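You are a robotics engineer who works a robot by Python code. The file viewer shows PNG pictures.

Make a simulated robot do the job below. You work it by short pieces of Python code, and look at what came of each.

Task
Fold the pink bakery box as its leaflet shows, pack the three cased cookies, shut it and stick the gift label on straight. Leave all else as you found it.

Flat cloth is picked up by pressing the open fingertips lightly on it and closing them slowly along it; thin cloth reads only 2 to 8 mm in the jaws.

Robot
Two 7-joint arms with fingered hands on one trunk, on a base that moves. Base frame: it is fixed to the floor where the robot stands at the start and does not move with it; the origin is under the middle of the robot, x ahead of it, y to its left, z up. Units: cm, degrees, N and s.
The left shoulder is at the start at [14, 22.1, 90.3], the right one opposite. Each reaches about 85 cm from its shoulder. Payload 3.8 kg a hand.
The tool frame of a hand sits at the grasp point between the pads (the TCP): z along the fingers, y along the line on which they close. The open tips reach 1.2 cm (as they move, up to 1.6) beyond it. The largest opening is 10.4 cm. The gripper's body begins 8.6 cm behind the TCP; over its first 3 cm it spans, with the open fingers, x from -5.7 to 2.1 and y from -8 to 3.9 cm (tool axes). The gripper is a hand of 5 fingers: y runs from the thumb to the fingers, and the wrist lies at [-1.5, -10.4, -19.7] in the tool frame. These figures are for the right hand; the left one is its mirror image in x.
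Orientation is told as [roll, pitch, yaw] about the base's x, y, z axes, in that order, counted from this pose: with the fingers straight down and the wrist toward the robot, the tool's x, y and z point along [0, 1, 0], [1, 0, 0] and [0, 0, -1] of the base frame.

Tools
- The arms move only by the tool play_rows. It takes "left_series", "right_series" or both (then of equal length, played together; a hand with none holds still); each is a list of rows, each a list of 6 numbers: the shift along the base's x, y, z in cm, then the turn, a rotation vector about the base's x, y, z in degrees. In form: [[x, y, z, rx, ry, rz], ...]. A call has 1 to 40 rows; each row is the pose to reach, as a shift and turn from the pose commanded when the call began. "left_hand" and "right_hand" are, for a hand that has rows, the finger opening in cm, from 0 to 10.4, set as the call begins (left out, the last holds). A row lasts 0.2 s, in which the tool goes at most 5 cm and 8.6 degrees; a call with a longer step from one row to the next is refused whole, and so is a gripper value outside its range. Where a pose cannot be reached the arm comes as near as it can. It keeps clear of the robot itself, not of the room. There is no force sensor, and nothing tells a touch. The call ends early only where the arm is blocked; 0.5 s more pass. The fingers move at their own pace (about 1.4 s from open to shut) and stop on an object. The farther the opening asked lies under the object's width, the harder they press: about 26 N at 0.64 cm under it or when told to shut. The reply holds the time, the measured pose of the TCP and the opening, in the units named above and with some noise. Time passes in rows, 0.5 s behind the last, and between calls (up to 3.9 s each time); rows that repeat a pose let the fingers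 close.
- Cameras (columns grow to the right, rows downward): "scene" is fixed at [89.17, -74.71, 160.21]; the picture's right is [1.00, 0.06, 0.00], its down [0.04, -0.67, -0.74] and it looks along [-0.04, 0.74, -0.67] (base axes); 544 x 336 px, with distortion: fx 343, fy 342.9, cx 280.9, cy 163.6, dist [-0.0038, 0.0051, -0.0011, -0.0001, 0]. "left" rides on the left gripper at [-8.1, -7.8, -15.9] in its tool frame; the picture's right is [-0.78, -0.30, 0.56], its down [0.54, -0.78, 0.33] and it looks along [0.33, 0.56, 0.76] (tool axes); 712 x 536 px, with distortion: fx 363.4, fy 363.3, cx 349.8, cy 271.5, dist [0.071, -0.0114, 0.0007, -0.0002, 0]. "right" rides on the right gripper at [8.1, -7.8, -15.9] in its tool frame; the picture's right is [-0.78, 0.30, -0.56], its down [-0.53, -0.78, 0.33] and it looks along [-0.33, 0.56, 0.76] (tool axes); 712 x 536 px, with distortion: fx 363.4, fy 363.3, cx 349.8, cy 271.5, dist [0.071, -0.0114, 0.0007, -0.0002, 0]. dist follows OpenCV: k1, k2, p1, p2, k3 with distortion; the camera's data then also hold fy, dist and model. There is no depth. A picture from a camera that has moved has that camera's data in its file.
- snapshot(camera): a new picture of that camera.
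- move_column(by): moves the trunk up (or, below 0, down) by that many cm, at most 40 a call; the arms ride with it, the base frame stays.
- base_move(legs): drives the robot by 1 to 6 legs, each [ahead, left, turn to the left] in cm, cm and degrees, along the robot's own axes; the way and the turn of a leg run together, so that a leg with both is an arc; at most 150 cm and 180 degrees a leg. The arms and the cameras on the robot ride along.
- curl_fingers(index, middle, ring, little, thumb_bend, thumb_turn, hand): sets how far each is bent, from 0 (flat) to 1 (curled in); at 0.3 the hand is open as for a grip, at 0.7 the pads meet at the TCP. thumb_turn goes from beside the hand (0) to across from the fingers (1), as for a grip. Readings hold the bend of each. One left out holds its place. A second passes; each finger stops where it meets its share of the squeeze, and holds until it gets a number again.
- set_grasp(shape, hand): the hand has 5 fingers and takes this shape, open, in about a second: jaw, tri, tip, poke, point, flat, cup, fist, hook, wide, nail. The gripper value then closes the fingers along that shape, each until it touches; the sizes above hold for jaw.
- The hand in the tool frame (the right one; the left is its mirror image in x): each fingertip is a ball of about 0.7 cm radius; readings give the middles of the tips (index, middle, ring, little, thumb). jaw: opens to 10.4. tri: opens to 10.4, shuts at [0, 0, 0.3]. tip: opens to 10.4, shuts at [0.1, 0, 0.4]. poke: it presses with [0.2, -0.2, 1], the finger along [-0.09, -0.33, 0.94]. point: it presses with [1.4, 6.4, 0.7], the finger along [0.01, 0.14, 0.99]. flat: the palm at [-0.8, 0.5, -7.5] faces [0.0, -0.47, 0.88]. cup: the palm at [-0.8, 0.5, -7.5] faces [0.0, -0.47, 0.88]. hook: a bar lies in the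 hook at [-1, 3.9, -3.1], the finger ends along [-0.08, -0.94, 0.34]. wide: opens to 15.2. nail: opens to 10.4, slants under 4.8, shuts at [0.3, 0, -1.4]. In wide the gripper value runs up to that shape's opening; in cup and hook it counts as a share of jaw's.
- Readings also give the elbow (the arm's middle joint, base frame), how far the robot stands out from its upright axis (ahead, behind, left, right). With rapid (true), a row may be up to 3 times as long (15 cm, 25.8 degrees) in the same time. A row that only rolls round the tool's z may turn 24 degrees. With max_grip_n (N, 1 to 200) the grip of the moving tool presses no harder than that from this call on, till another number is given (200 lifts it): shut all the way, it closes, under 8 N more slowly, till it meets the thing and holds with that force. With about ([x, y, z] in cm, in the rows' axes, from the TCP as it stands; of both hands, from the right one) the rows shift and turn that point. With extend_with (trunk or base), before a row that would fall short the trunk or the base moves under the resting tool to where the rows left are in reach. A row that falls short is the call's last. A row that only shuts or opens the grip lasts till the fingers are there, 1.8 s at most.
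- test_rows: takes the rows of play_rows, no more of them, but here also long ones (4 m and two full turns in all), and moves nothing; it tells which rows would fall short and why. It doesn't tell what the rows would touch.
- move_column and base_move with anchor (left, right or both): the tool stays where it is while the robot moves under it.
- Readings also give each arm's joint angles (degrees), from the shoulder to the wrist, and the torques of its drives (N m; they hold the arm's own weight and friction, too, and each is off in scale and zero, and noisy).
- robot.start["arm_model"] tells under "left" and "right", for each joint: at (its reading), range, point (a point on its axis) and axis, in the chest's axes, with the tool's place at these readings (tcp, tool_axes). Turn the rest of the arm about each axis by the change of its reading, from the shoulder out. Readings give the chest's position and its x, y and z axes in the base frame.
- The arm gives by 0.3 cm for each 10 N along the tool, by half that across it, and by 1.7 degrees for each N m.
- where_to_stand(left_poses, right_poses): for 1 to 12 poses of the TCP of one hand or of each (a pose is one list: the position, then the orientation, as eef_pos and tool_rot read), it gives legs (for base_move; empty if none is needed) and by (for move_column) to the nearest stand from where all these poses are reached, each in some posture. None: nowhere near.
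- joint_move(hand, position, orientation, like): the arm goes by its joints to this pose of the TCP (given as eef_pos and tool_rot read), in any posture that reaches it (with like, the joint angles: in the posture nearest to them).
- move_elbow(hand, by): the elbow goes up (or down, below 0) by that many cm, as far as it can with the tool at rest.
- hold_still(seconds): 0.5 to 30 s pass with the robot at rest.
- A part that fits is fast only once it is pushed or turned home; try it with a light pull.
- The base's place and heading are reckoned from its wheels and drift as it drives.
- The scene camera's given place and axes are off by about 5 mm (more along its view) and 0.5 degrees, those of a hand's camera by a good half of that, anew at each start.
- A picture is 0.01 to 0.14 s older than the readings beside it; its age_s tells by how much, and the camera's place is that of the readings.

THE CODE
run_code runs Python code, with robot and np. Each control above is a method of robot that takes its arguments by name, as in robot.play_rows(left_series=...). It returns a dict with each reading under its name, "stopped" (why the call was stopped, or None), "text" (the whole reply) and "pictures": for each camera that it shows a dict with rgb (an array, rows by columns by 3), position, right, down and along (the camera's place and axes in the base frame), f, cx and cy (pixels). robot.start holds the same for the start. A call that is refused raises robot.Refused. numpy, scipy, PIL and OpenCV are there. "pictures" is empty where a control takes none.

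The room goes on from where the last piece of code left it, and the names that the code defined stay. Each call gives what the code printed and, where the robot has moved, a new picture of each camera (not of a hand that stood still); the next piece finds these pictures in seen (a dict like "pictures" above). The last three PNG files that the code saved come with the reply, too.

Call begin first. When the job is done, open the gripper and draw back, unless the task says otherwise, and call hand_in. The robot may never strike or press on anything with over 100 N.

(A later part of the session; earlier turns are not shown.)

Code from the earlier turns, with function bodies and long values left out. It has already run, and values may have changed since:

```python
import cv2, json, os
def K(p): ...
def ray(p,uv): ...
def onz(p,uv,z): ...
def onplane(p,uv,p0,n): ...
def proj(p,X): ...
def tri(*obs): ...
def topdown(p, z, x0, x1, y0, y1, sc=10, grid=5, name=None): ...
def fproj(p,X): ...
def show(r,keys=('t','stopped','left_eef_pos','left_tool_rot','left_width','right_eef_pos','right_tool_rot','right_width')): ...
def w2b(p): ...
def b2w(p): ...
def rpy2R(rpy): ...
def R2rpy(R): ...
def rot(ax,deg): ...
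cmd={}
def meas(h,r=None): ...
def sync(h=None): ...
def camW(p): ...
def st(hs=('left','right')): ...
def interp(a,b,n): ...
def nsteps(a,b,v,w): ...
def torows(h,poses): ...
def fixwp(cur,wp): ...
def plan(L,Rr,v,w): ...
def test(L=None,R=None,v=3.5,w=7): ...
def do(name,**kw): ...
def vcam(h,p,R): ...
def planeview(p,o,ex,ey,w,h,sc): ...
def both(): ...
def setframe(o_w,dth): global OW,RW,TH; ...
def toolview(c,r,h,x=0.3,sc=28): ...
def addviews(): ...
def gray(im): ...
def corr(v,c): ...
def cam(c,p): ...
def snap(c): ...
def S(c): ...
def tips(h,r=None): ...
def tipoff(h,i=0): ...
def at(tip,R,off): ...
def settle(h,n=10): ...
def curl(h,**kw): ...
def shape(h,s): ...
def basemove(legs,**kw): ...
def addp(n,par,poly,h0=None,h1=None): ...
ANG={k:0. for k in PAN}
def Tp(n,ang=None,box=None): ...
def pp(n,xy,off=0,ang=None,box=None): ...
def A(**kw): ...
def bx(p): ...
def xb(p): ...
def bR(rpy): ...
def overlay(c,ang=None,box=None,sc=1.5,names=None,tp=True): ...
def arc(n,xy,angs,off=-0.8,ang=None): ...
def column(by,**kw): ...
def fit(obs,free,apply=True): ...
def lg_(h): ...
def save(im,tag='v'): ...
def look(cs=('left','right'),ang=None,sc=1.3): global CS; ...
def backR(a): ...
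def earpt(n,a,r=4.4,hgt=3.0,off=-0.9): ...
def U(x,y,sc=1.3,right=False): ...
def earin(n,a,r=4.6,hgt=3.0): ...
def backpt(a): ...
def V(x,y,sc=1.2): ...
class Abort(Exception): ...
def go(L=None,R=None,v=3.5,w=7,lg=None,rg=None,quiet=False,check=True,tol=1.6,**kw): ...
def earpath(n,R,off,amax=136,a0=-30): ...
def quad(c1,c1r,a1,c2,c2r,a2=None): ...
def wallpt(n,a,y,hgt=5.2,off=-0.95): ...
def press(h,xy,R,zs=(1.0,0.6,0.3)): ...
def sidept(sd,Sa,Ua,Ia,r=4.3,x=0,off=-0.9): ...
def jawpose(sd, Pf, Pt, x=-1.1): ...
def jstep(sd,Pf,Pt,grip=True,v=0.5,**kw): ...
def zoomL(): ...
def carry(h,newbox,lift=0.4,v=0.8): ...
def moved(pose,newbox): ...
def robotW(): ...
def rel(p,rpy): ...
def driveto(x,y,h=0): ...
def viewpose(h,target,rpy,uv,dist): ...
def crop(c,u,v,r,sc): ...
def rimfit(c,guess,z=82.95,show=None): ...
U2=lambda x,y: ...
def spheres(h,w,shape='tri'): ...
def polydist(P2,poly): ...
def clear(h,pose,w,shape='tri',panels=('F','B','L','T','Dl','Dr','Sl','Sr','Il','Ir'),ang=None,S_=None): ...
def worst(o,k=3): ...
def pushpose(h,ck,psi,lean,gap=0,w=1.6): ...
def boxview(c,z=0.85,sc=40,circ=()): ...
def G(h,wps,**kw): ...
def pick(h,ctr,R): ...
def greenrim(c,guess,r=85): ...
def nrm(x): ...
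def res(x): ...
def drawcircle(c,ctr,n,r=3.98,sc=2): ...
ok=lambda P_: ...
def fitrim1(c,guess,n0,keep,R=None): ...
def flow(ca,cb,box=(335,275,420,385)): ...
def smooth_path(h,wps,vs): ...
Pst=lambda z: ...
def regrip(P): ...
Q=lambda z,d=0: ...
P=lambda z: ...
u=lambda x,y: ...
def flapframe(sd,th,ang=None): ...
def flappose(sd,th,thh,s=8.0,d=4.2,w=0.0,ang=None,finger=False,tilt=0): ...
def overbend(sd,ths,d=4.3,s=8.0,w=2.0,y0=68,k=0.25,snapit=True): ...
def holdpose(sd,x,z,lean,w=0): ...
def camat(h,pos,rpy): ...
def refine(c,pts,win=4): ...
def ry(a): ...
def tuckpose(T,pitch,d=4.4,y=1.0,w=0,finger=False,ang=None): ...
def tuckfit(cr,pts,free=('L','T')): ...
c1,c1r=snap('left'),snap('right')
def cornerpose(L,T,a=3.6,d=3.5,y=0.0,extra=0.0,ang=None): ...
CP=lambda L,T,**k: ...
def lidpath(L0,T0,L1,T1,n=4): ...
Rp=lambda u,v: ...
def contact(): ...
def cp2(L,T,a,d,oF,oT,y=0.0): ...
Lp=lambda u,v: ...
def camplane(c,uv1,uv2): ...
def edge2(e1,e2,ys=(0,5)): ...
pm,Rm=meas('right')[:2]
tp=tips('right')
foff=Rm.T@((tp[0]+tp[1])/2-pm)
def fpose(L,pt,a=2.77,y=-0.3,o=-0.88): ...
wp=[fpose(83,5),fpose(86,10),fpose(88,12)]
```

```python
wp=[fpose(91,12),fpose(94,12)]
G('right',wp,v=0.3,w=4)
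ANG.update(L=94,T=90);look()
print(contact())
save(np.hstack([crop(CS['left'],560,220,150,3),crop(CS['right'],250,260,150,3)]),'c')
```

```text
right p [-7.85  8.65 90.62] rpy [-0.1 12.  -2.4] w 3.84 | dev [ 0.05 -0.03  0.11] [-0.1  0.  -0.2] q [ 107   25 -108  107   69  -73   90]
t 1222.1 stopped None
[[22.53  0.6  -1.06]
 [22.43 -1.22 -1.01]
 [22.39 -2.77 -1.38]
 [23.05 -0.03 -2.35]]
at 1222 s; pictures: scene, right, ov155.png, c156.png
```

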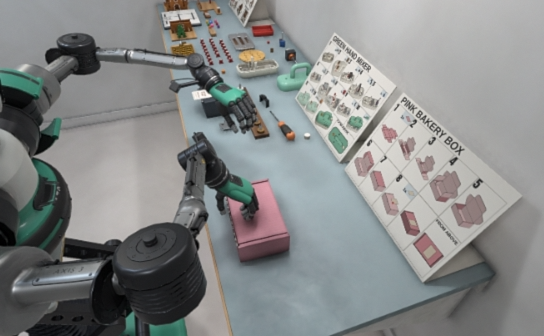

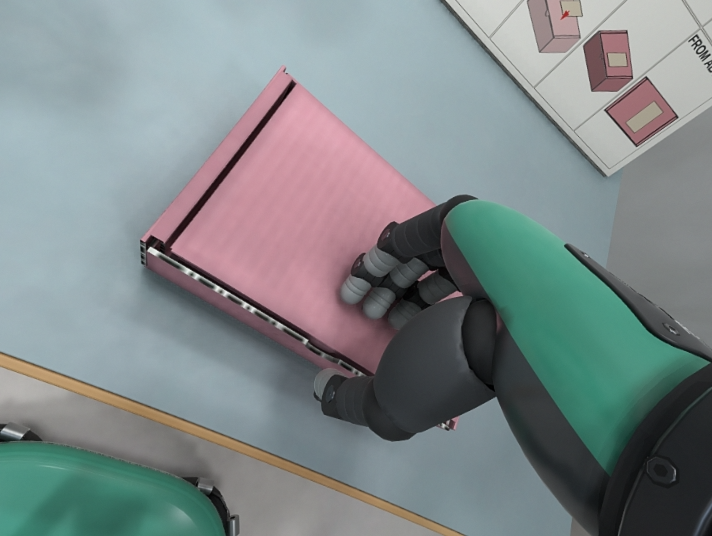

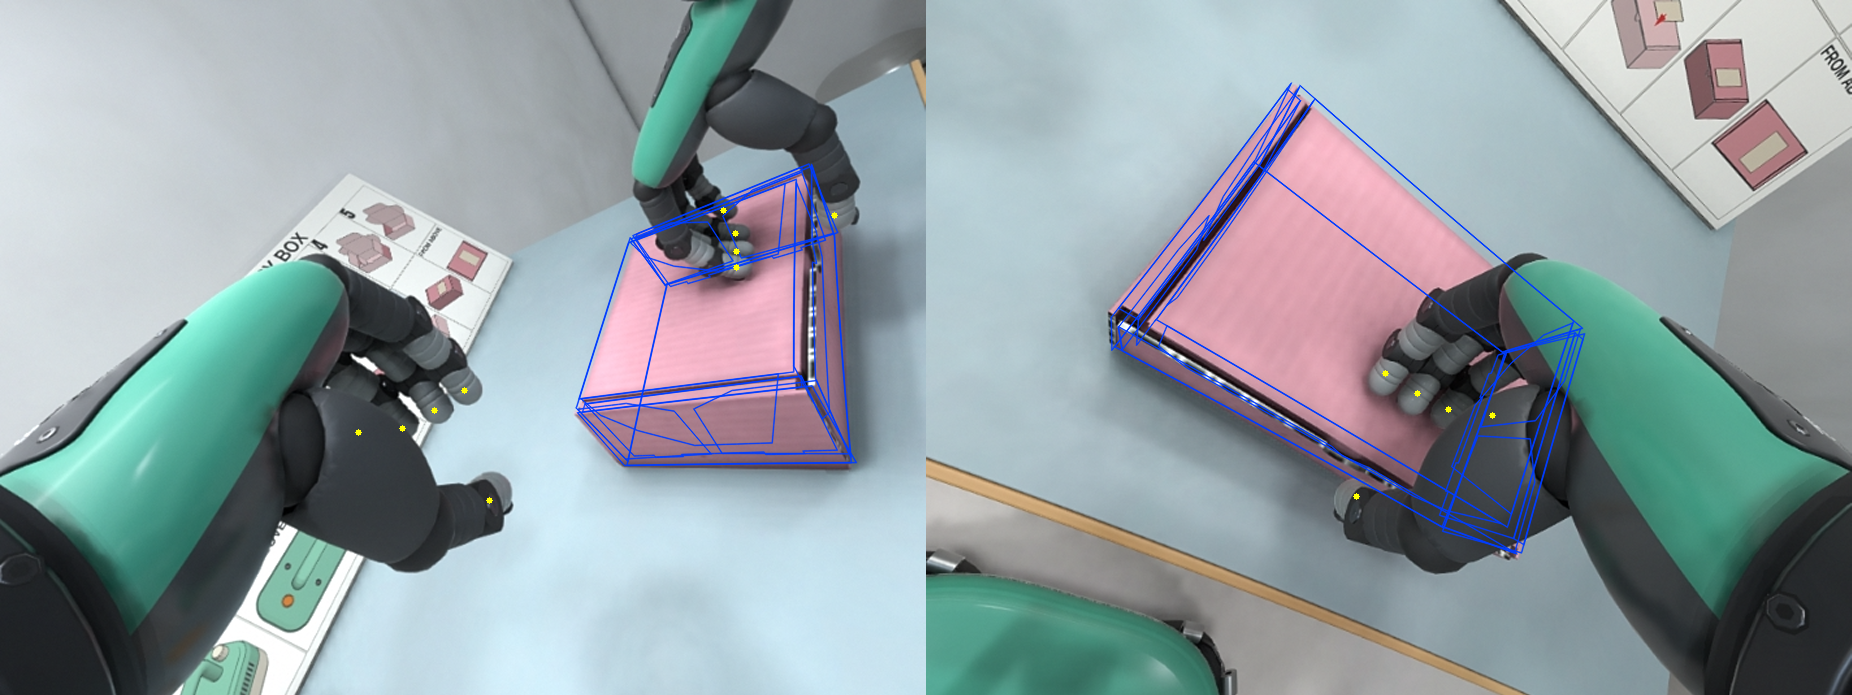

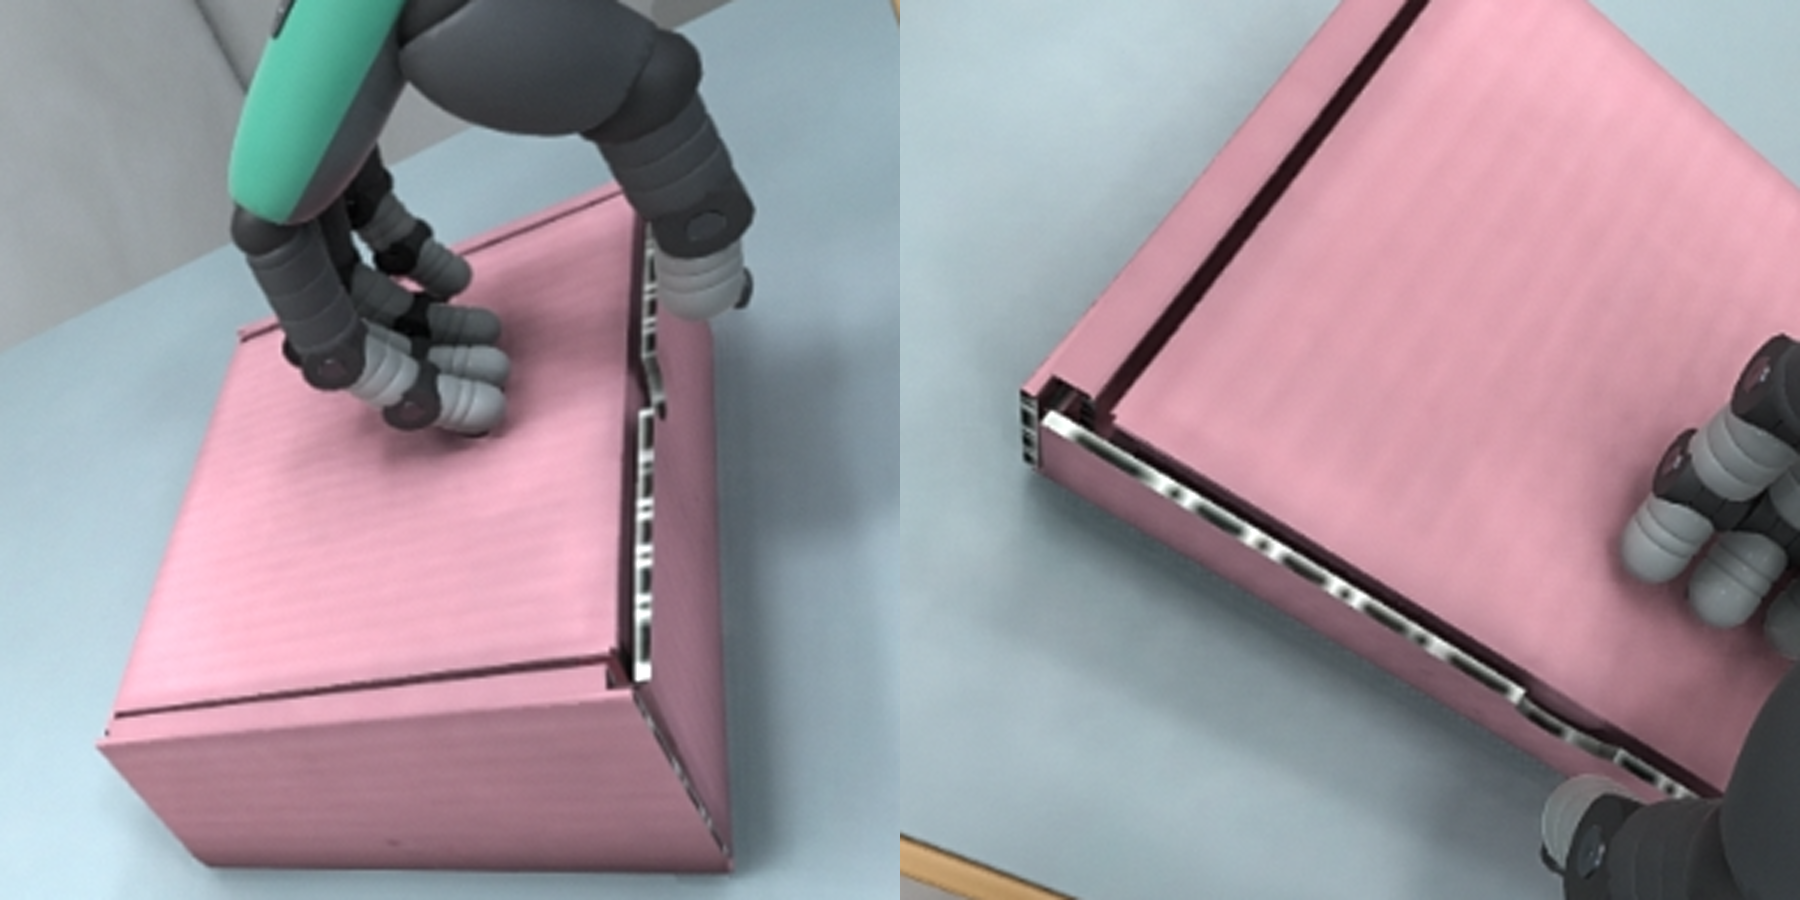

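```python
G('right',[fpose(96,12)],v=0.15,w=4)
c_a=snap('left');print(contact())
p_,R_=cmd['right']
G('right',[(p_+[0,0,1.0],R_)],v=0.2)
c_b=snap('left')
G('right',[(p_+[0,0,4.0],R_)],v=0.6)
do('hold_still',seconds=1.5)
look()
save(np.hstack([crop(c_a,590,220,100,5),crop(c_b,590,220,100,5),crop(CS['left'],590,220,100,5)]),'c')
```

```text
right p [-7.83  8.73 90.28] rpy [-0.1 12.  -2.4] w 3.72 | dev [0.09 0.05 0.11] [-0.1  0.  -0.2] q [ 106   25 -108  107   68  -72   90]
t 1223.0 stopped None
[[22.55  0.62 -0.7 ]
 [22.42 -1.14 -0.67]
 [22.38 -2.69 -1.04]
 [23.39  0.05 -2.34]]
right p [-7.81  8.7  91.24] rpy [-0.1 12.1 -2.4] w 3.69 | dev [0.11 0.02 0.07] [-0.1  0.1 -0.2] q [ 107   25 -108  107   70  -73   90]
t 1224.4 stopped None
right p [-7.86  8.82 94.16] rpy [-0.1 12.1 -2.4] w 3.69 | dev [ 0.06  0.13 -0.01] [-0.1  0.1 -0.2] q [ 110   26 -105  107   73  -75   88]
t 1225.8 stopped None
at 1227 s; pictures: scene, right, ov157.png
```

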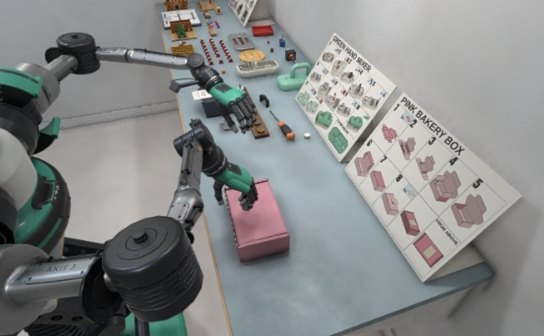

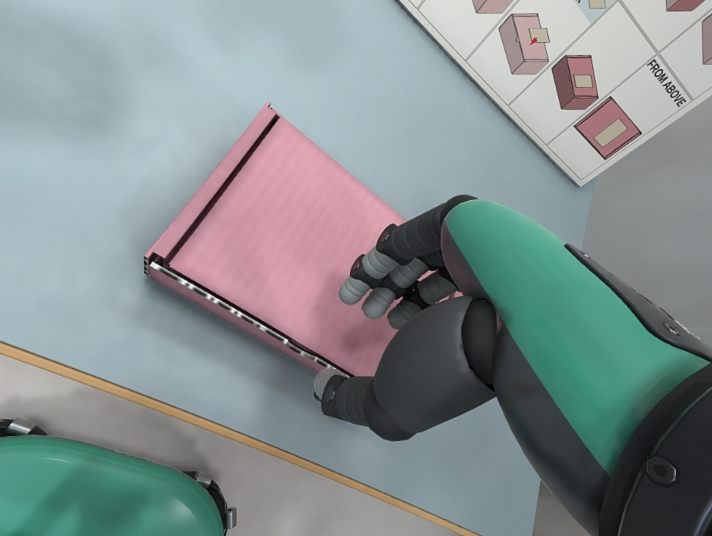

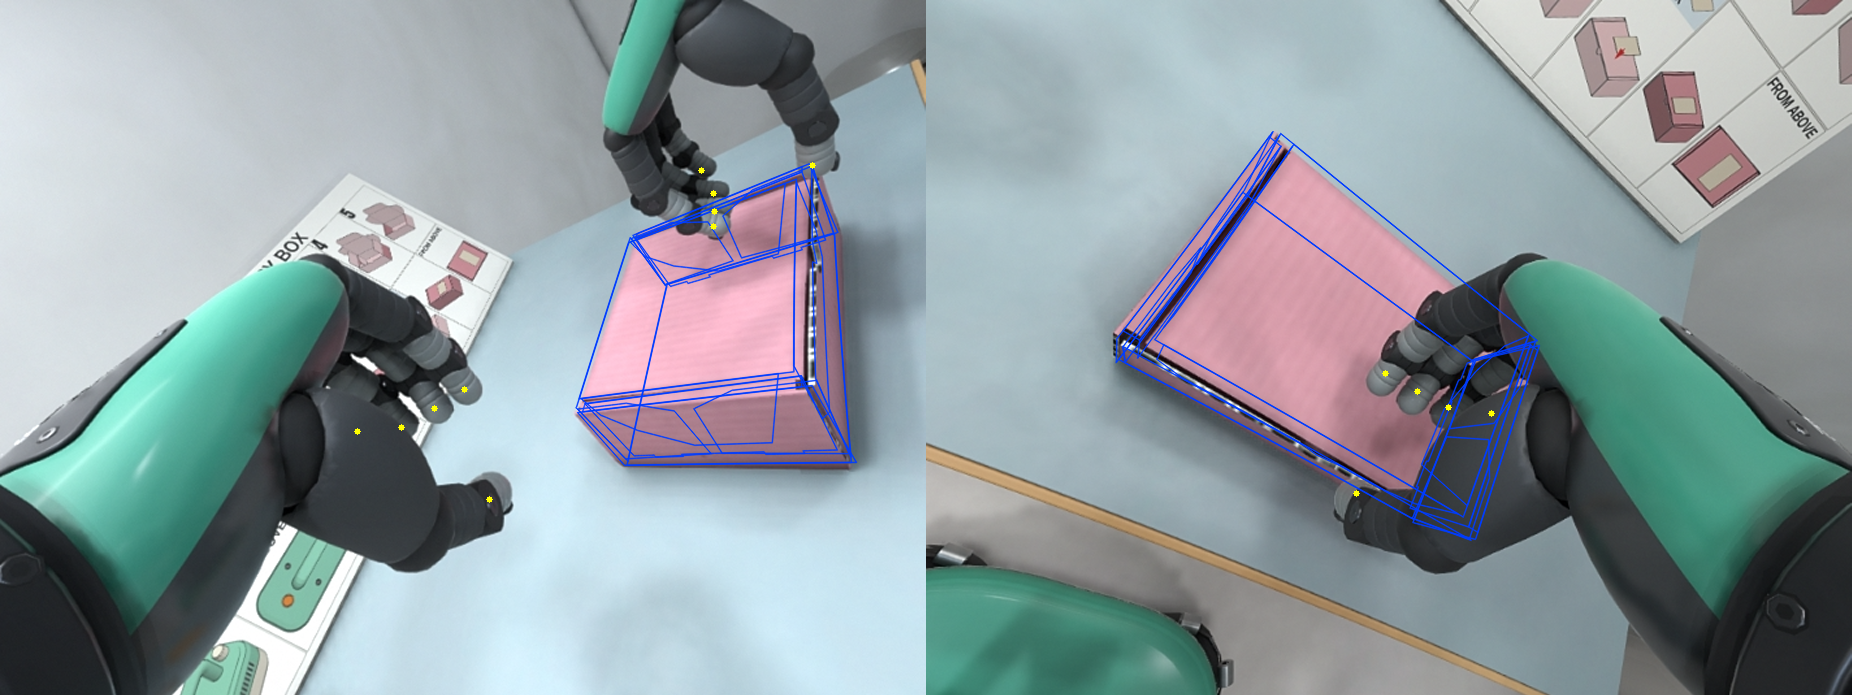

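```python
p_,R_=cmd['right']
G('right',[(p_+[0,0,5.0],R_)],g=10.4,v=2)
c_c=snap('left')
save(np.hstack([crop(c_a,550,240,120,4),crop(c_c,550,240,120,4)]),'c')
```

```text
right p [-8.02  8.75 99.51] rpy [-0.1 12.  -2.4] w 9.72 | dev [-0.1   0.07  0.34] [-0.1  0.  -0.2] q [ 113   26 -102  107   78  -79   85]
t 1228.6 stopped None
at 1229 s; pictures: scene, right, c159.png
```

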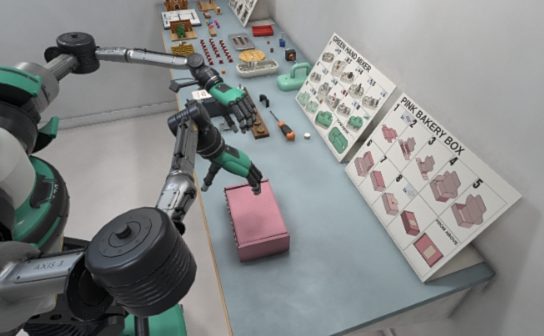

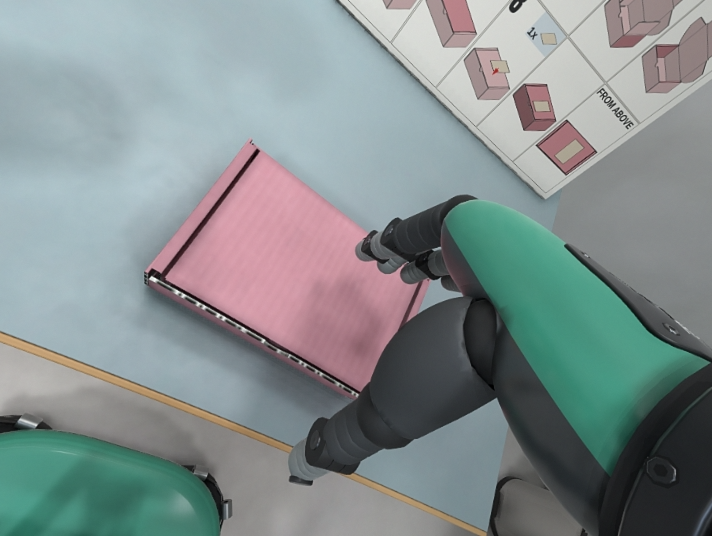

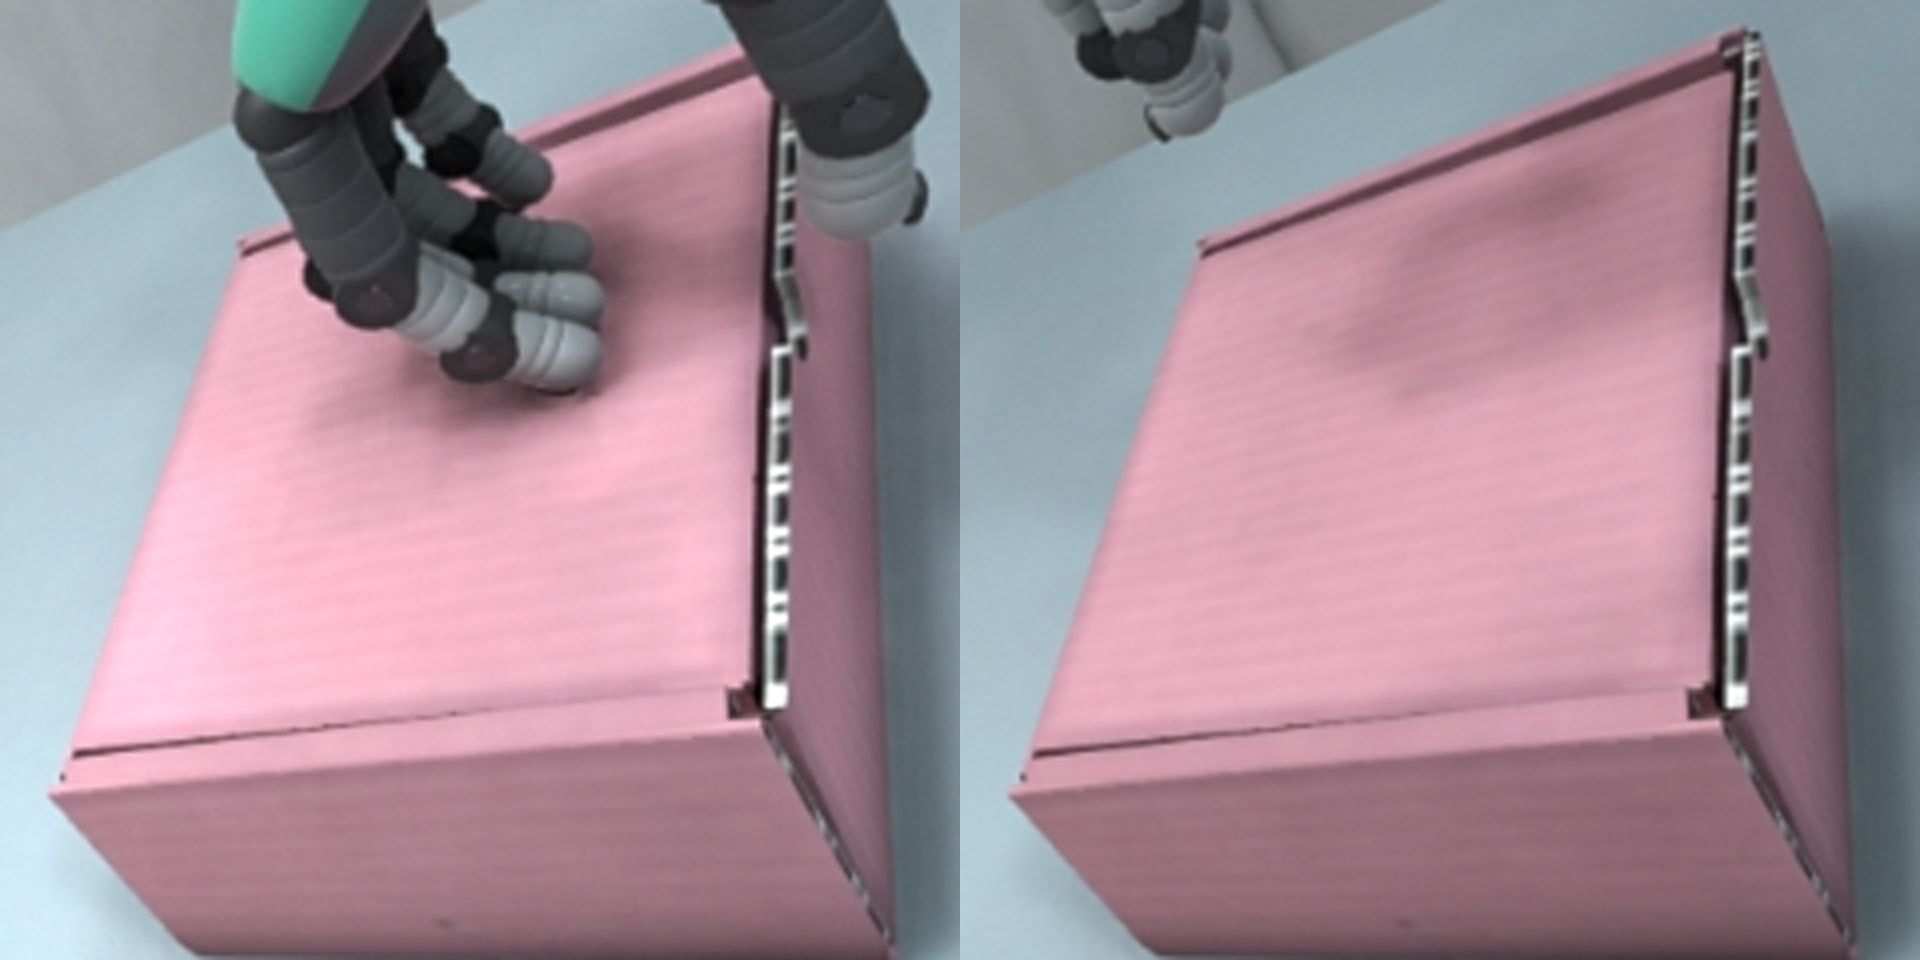

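```python
cr=snap('right');cs=snap('scene')
FA=tri((cr,(567,149)),(cs,(429,249)));print(FA)
P8=tri((cr,(536,106)),(cs,(409,223)));print(P8)
print(tri((cr,(545,198)),(cs,(425,283))))
for rpy in [(0,-30,10),(0,-40,10),(0,-20,0),(0,-30,-20),(20,-30,0)]:
  for dist in (22,):
    ps=viewpose('right',(FA[0]+P8[0])/2,rpy,(330,110),dist)
    c=vcam('right',*ps)
    t=robot.test_rows(right_series=torows('right',[ps]))['text'].split('\n')[0]
    print(rpy,ps[0].round(1),np.round(c['position'],1),t[:100])
```

```text
(array([ 33.47, -16.22,  89.14]), [0.94, 0.94])
(array([33.51, -8.17, 89.7 ]), [0.54, 0.54])
(array([ 30.82, -21.06,  83.34]), [0.91, 0.91])
(0, -30, 10) [ 27.7 -20.3  81.9] [ 11.8 -14.9  91.7] right hand would fall short: row 1 (row 1: the arm is stretched; short by 2.7 cm and 2.0 degrees; th
(0, -40, 10) [ 29.1 -20.1  80.7] [ 11.7 -14.9  87.9] right hand would fall short: row 1 (row 1: the arm is stretched; short by 4.0 cm and 4.0 degrees; th
(0, -20, 0) [ 25.1 -19.2  83.2] [ 12.4 -11.1  95.5] every row is in reach
(0, -30, -20) [ 24.4 -16.3  81.9] [13.3 -3.7 91.7] every row is in reach
(20, -30, 0) [ 27.5 -17.7  80. ] [ 11.8 -15.6  91.4] right hand would fall short: row 1 (row 1: the arm is stretched; short by 4.1 cm and 4.0 degrees; th
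at 1229 s; pictures: scene
```

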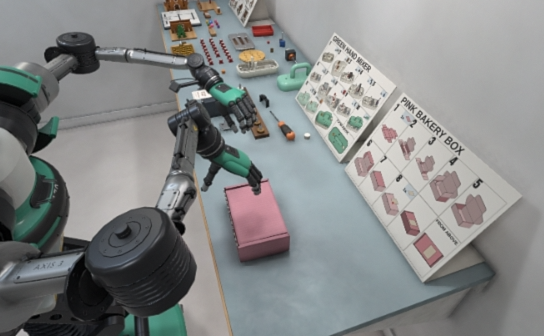

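```python
R0=rpy2R((0,0,0))
G('right',[(np.array([0,-5,102.]),R0),(np.array([16,-20,98.]),R0),(np.array([24,-21,90.5]),R0)],g=2)
c1=snap('right')
save(crop(c1,350,170,130,5),'c')
```

```text
Traceback (most recent call last):
  File "code210", line 2, in <module>
    G('right',[(np.array([0,-5,102.]),R0),(np.array([16,-20,98.]),R0),(np.array([24,-21,90.5]),R0)],g=2)
    ~^^^^^^^^^^^^^^^^^^^^^^^^^^^^^^^^^^^^^^^^^^^^^^^^^^^^^^^^^^^^^^^^^^^^^^^^^^^^^^^^^^^^^^^^^^^^^^^^^^^
  File "code127", line 4, in G
    return go(**{'L' if h=='left' else 'R':wps},**kw)
  File "code63", line 13, in go
    if 'every row is in reach' not in t: raise Abort(t)
                                         ^^^^^^^^^^^^^^
Abort: right hand would fall short: row 16 (row 16: the arm is stretched; short by 2.6 cm and 0.0 degrees; the last pose is in reach with the trunk moved by -5.0 cm; with extend_with the robot looks for a place from which the rows are in reach)
right fingertips at the last pose, as now bent (base frame): [[120.1, -32.9, 90.2], [120.9, -34.4, 90.1], [121.6, -35.9, 90.4], [121.9, -37.5, 92.4], [109.4, -37.8, 90.4]]
at 1229 s; pictures: scene
```

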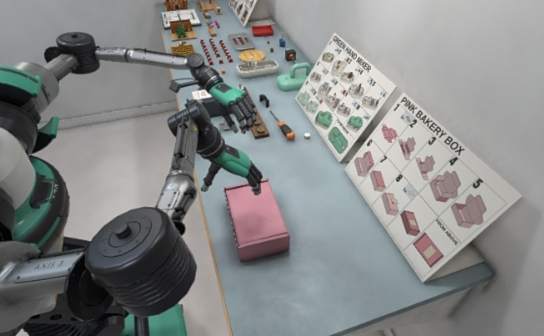

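```python
R1=rpy2R((0,-8,0))
G('right',[(np.array([0,-5,102.]),R0),(np.array([15,-19,98.]),R1),(np.array([22.5,-21,90.]),R1)],g=2)
c1=snap('right')
save(crop(c1,350,190,130,5),'c')
```

```text
right p [ 22.63 -21.09  90.04] rpy [ 0.1 -7.7 -0. ] w 2.19 | dev [ 0.13 -0.09  0.04] [0.1 0.3 0. ] q [ 91  28 -99  36  86 -35  15]
t 1232.2 stopped None
at 1232 s; pictures: scene, right, c160.png
```

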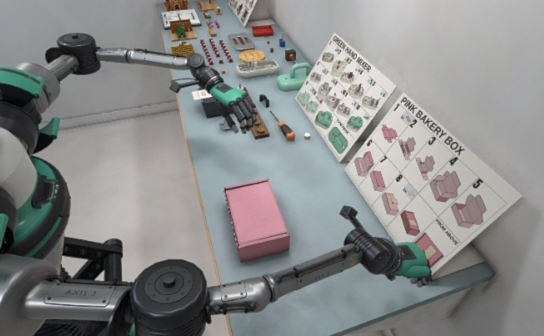

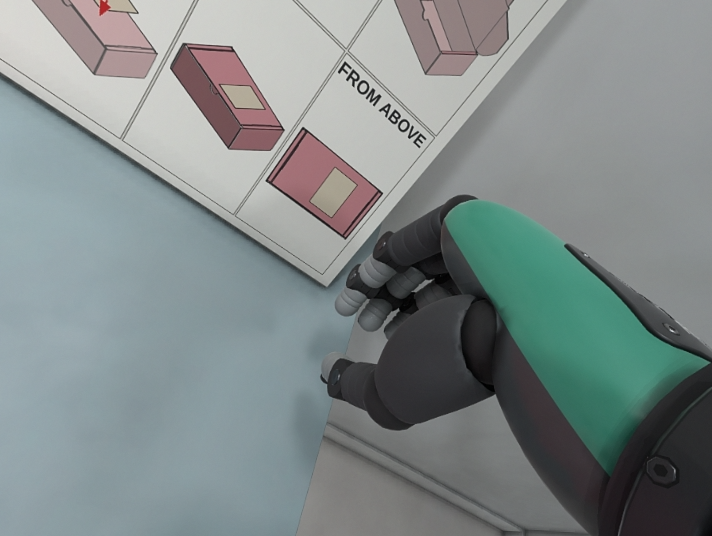

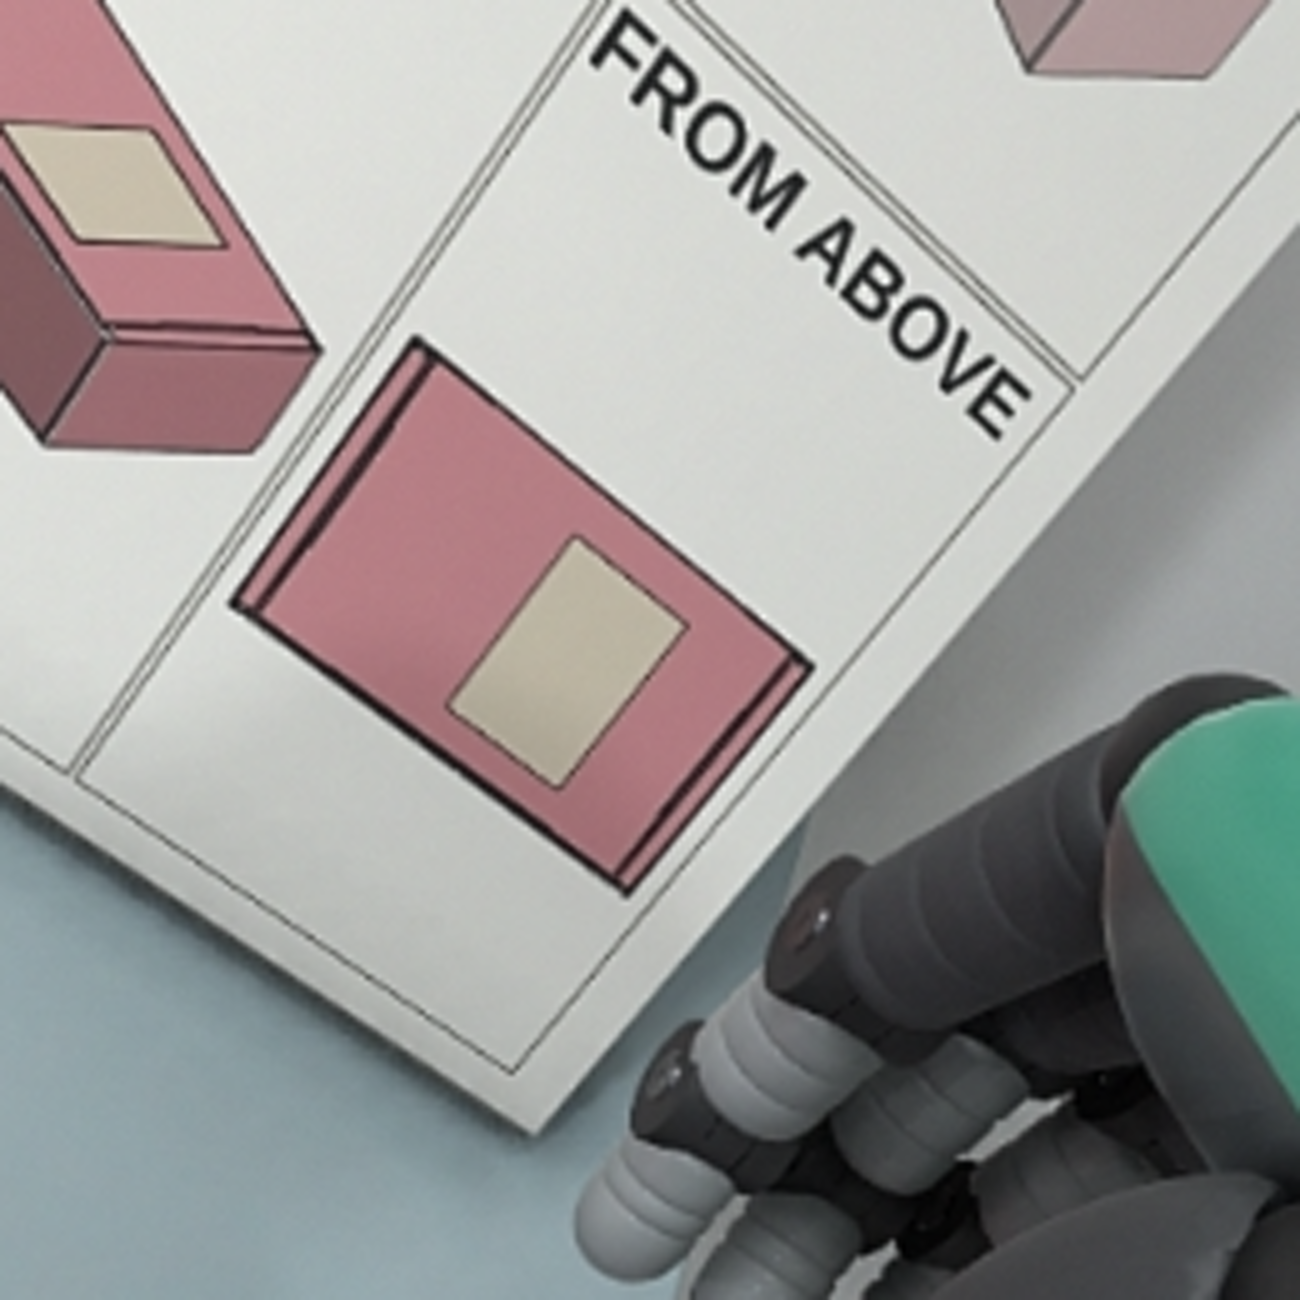

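```python
def und(c,uv): return cv2.undistortPoints(np.array(uv,float).reshape(-1,1,2),K(c),np.array(c['dist'],float)).reshape(-1,2)
cp=lambda u,v:(220+(u+.5)/5-.5,60+(v+.5)/5-.5)
src=und(c1,[cp(416,338),cp(814,665),cp(628,896),cp(231,604)])
Wd,Dp=20.9,13.2
dst=np.array([[-Wd/2,-Dp/2],[Wd/2,-Dp/2],[Wd/2,Dp/2],[-Wd/2,Dp/2]])
H=cv2.getPerspectiveTransform(src.astype(np.float32),dst.astype(np.float32))
lab=cv2.perspectiveTransform(und(c1,[cp(577,534),cp(688,626),cp(558,792),cp(446,707)])[None],H)[0]
print(lab.round(2),lab.mean(0))
sc=40;Uu,Vv=np.meshgrid(np.arange(-14,14,1/sc),np.arange(-10,10,1/sc))
n=cv2.perspectiveTransform(np.stack([Uu.ravel(),Vv.ravel()],1)[None],np.linalg.inv(H))[0]
uv=cv2.projectPoints(np.c_[n,np.ones(len(n))],np.zeros(3),np.zeros(3),K(c1),np.array(c1['dist'],float))[0].reshape(Uu.shape+(2,)).astype(np.float32)
save(cv2.remap(c1['rgb'],uv[...,0],uv[...,1],cv2.INTER_CUBIC),'r')
save(crop(c1,170,70,130,5),'c')
```

```text
[[-0.93 -4.6 ]
 [ 5.08 -4.52]
 [ 5.05  4.68]
 [-1.    4.63]] [2.05 0.05]
at 1232 s; pictures: r161.png, c162.png
```

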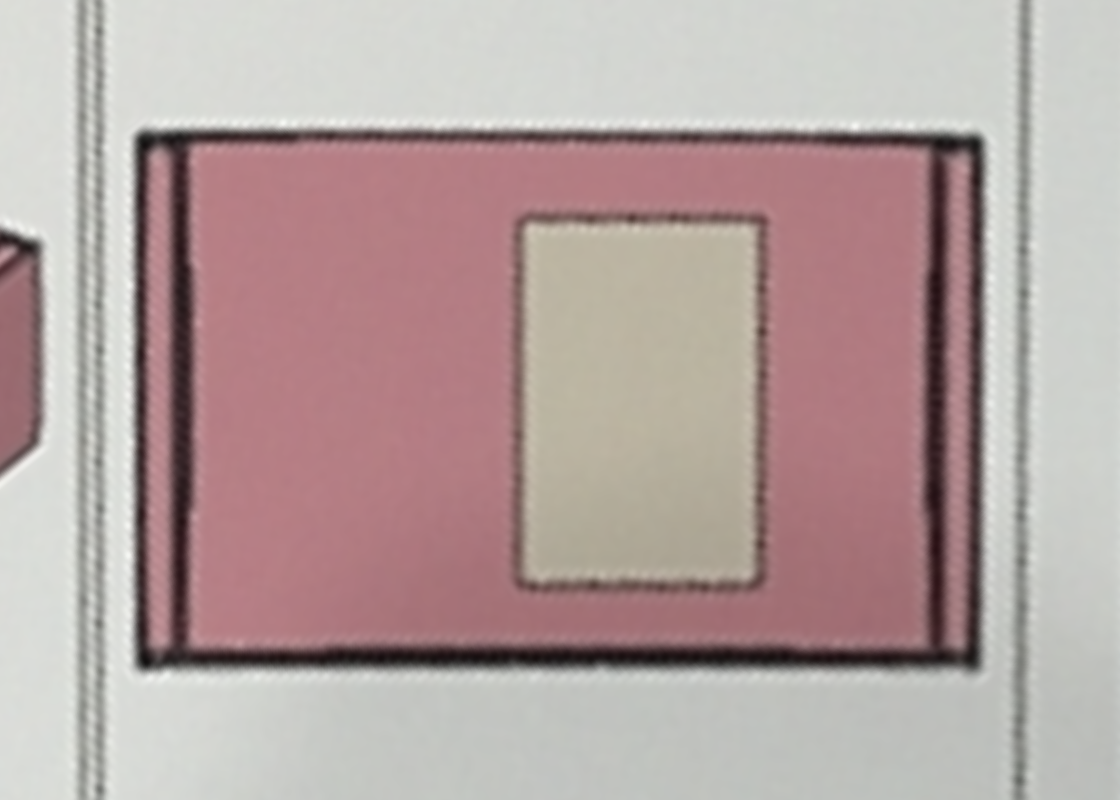

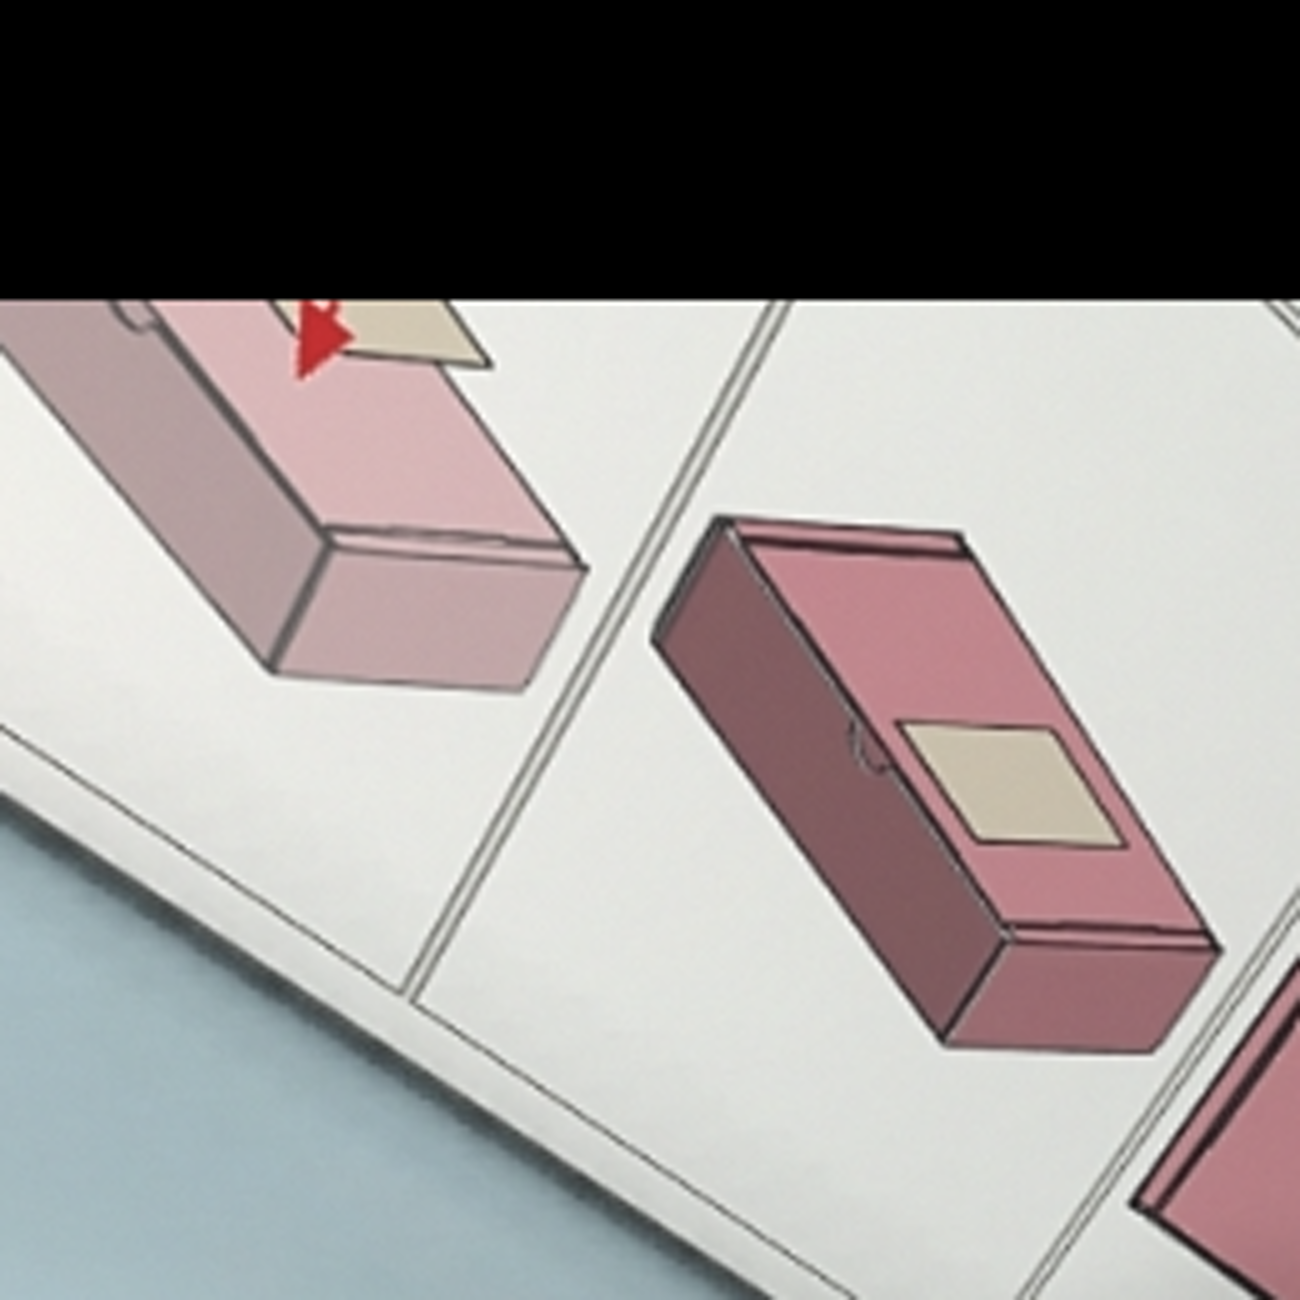

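```python
G('right',[(np.array([12,-19,99.]),R1),(np.array([-8,-14,104.]),rpy2R((0,10,0)))],g=3)
ps=viewpose('left',(-5,68,89.5),(0,-20,10),(370,150),27)
print(ps[0].round(1))
mid=(np.array([-4,40,103.]),rpy2R((0,-20,-20)))
test(L=[mid,(ps[0]+[0,0,8],ps[1])])
```

```text
right p [ -7.97 -14.12 104.19] rpy [0.  9.8 0. ] w 3.17 | dev [ 0.03 -0.12  0.19] [ 0.  -0.2  0. ] q [ 122   68 -104  121   81  -77   54]
t 1234.9 stopped None
[-18.2  71.1  86.6]
every row is in reach
left fingertips at the last pose, as now bent (base frame): [[44.1, 35.3, 94.9], [43.2, 36.7, 95.0], [42.3, 38.0, 95.3], [41.4, 39.3, 96.5], [40.2, 33.6, 93.5]]
at 1235 s; pictures: scene, right
```

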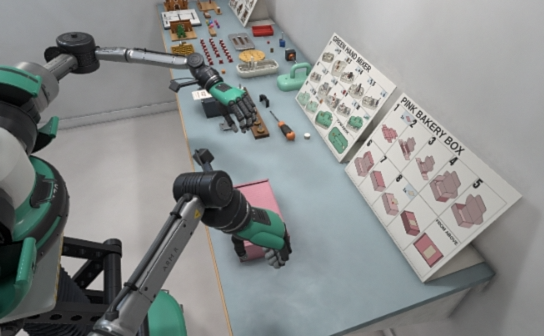

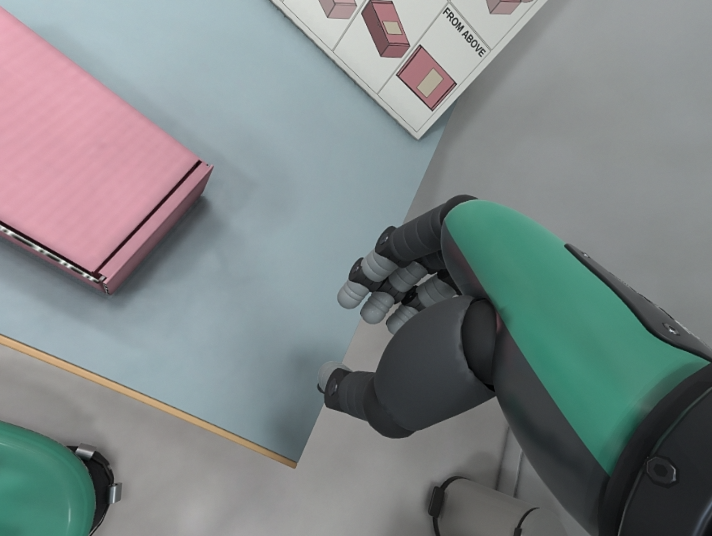

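```python
Ra=rpy2R((0,-5,10))
G('left',[(np.array([-4,40,103.]),rpy2R((0,-15,-20))),(np.array([-8,66,99.]),Ra)])
l1=snap('left')
G('left',[(np.array([-14,73,95.]),rpy2R((0,-15,10)))])
l2=snap('left')
save(np.hstack([l1['rgb'],l2['rgb']]),'c')
```

```text
left p [-8.07 66.04 99.08] rpy [ 0.  -4.9 10. ] w 2.96 | dev [-0.07  0.04  0.08] [-0.   0.1  0. ] q [102 100 -92  96  85 -51   7]
t 1238.4 stopped None
left p [-14.    73.15  94.88] rpy [  0.3 -15.1   9.9] w 2.96 | dev [ 0.    0.15 -0.12] [ 0.3 -0.  -0. ] q [ 102  113 -102   94  101  -33  -17]
t 1240.0 stopped None
at 1240 s; pictures: scene, left, c163.png
```

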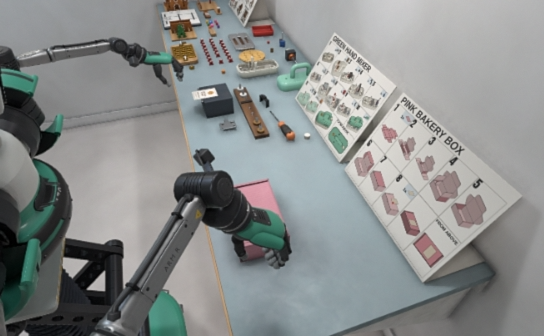

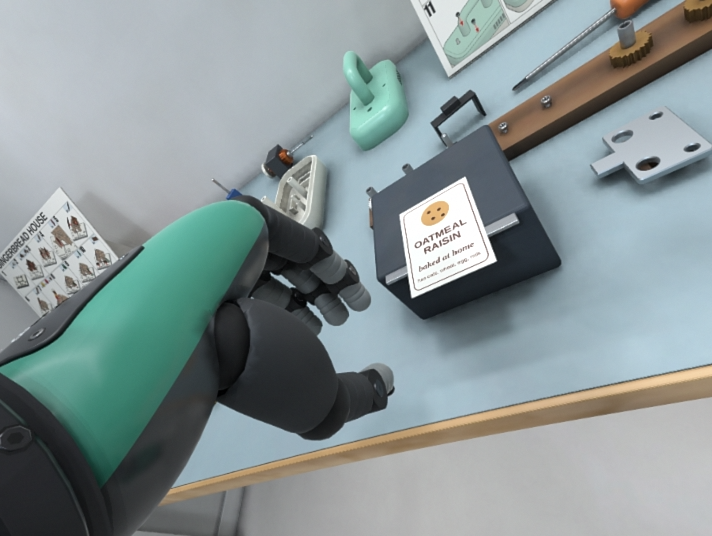

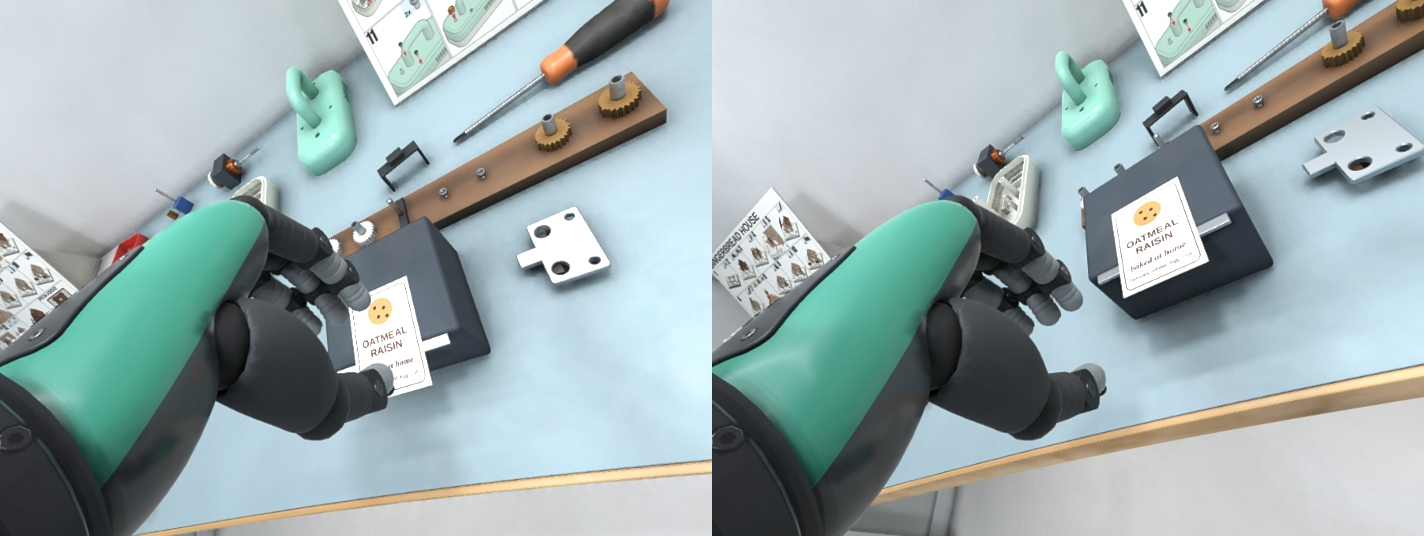

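```python
save(np.hstack([crop(l1,400,330,90,5),crop(l2,450,240,90,5)]),'c')
print(tri((l1,(407,276)),(l2,(466,177))),tri((l1,(432,385)),(l2,(497,261))))
print(tri((l1,(490,352)),(l2,(561,264))),tri((l1,(450,341)),(l2,(518,220))),tri((l1,(425,217)),(l2,(486,125))))
```

```text
(array([ 0.47, 66.6 , 89.22]), [0.05, 0.05]) (array([-8.7 , 66.59, 89.46]), [0.06, 0.06])
(array([-5.35, 63.75, 82.11]), [0.06, 0.06]) (array([-6.  , 64.62, 89.09]), [0.05, 0.05]) (array([ 5.52, 63.79, 89.  ]), [0.03, 0.03])
at 1240 s; pictures: c164.png
```

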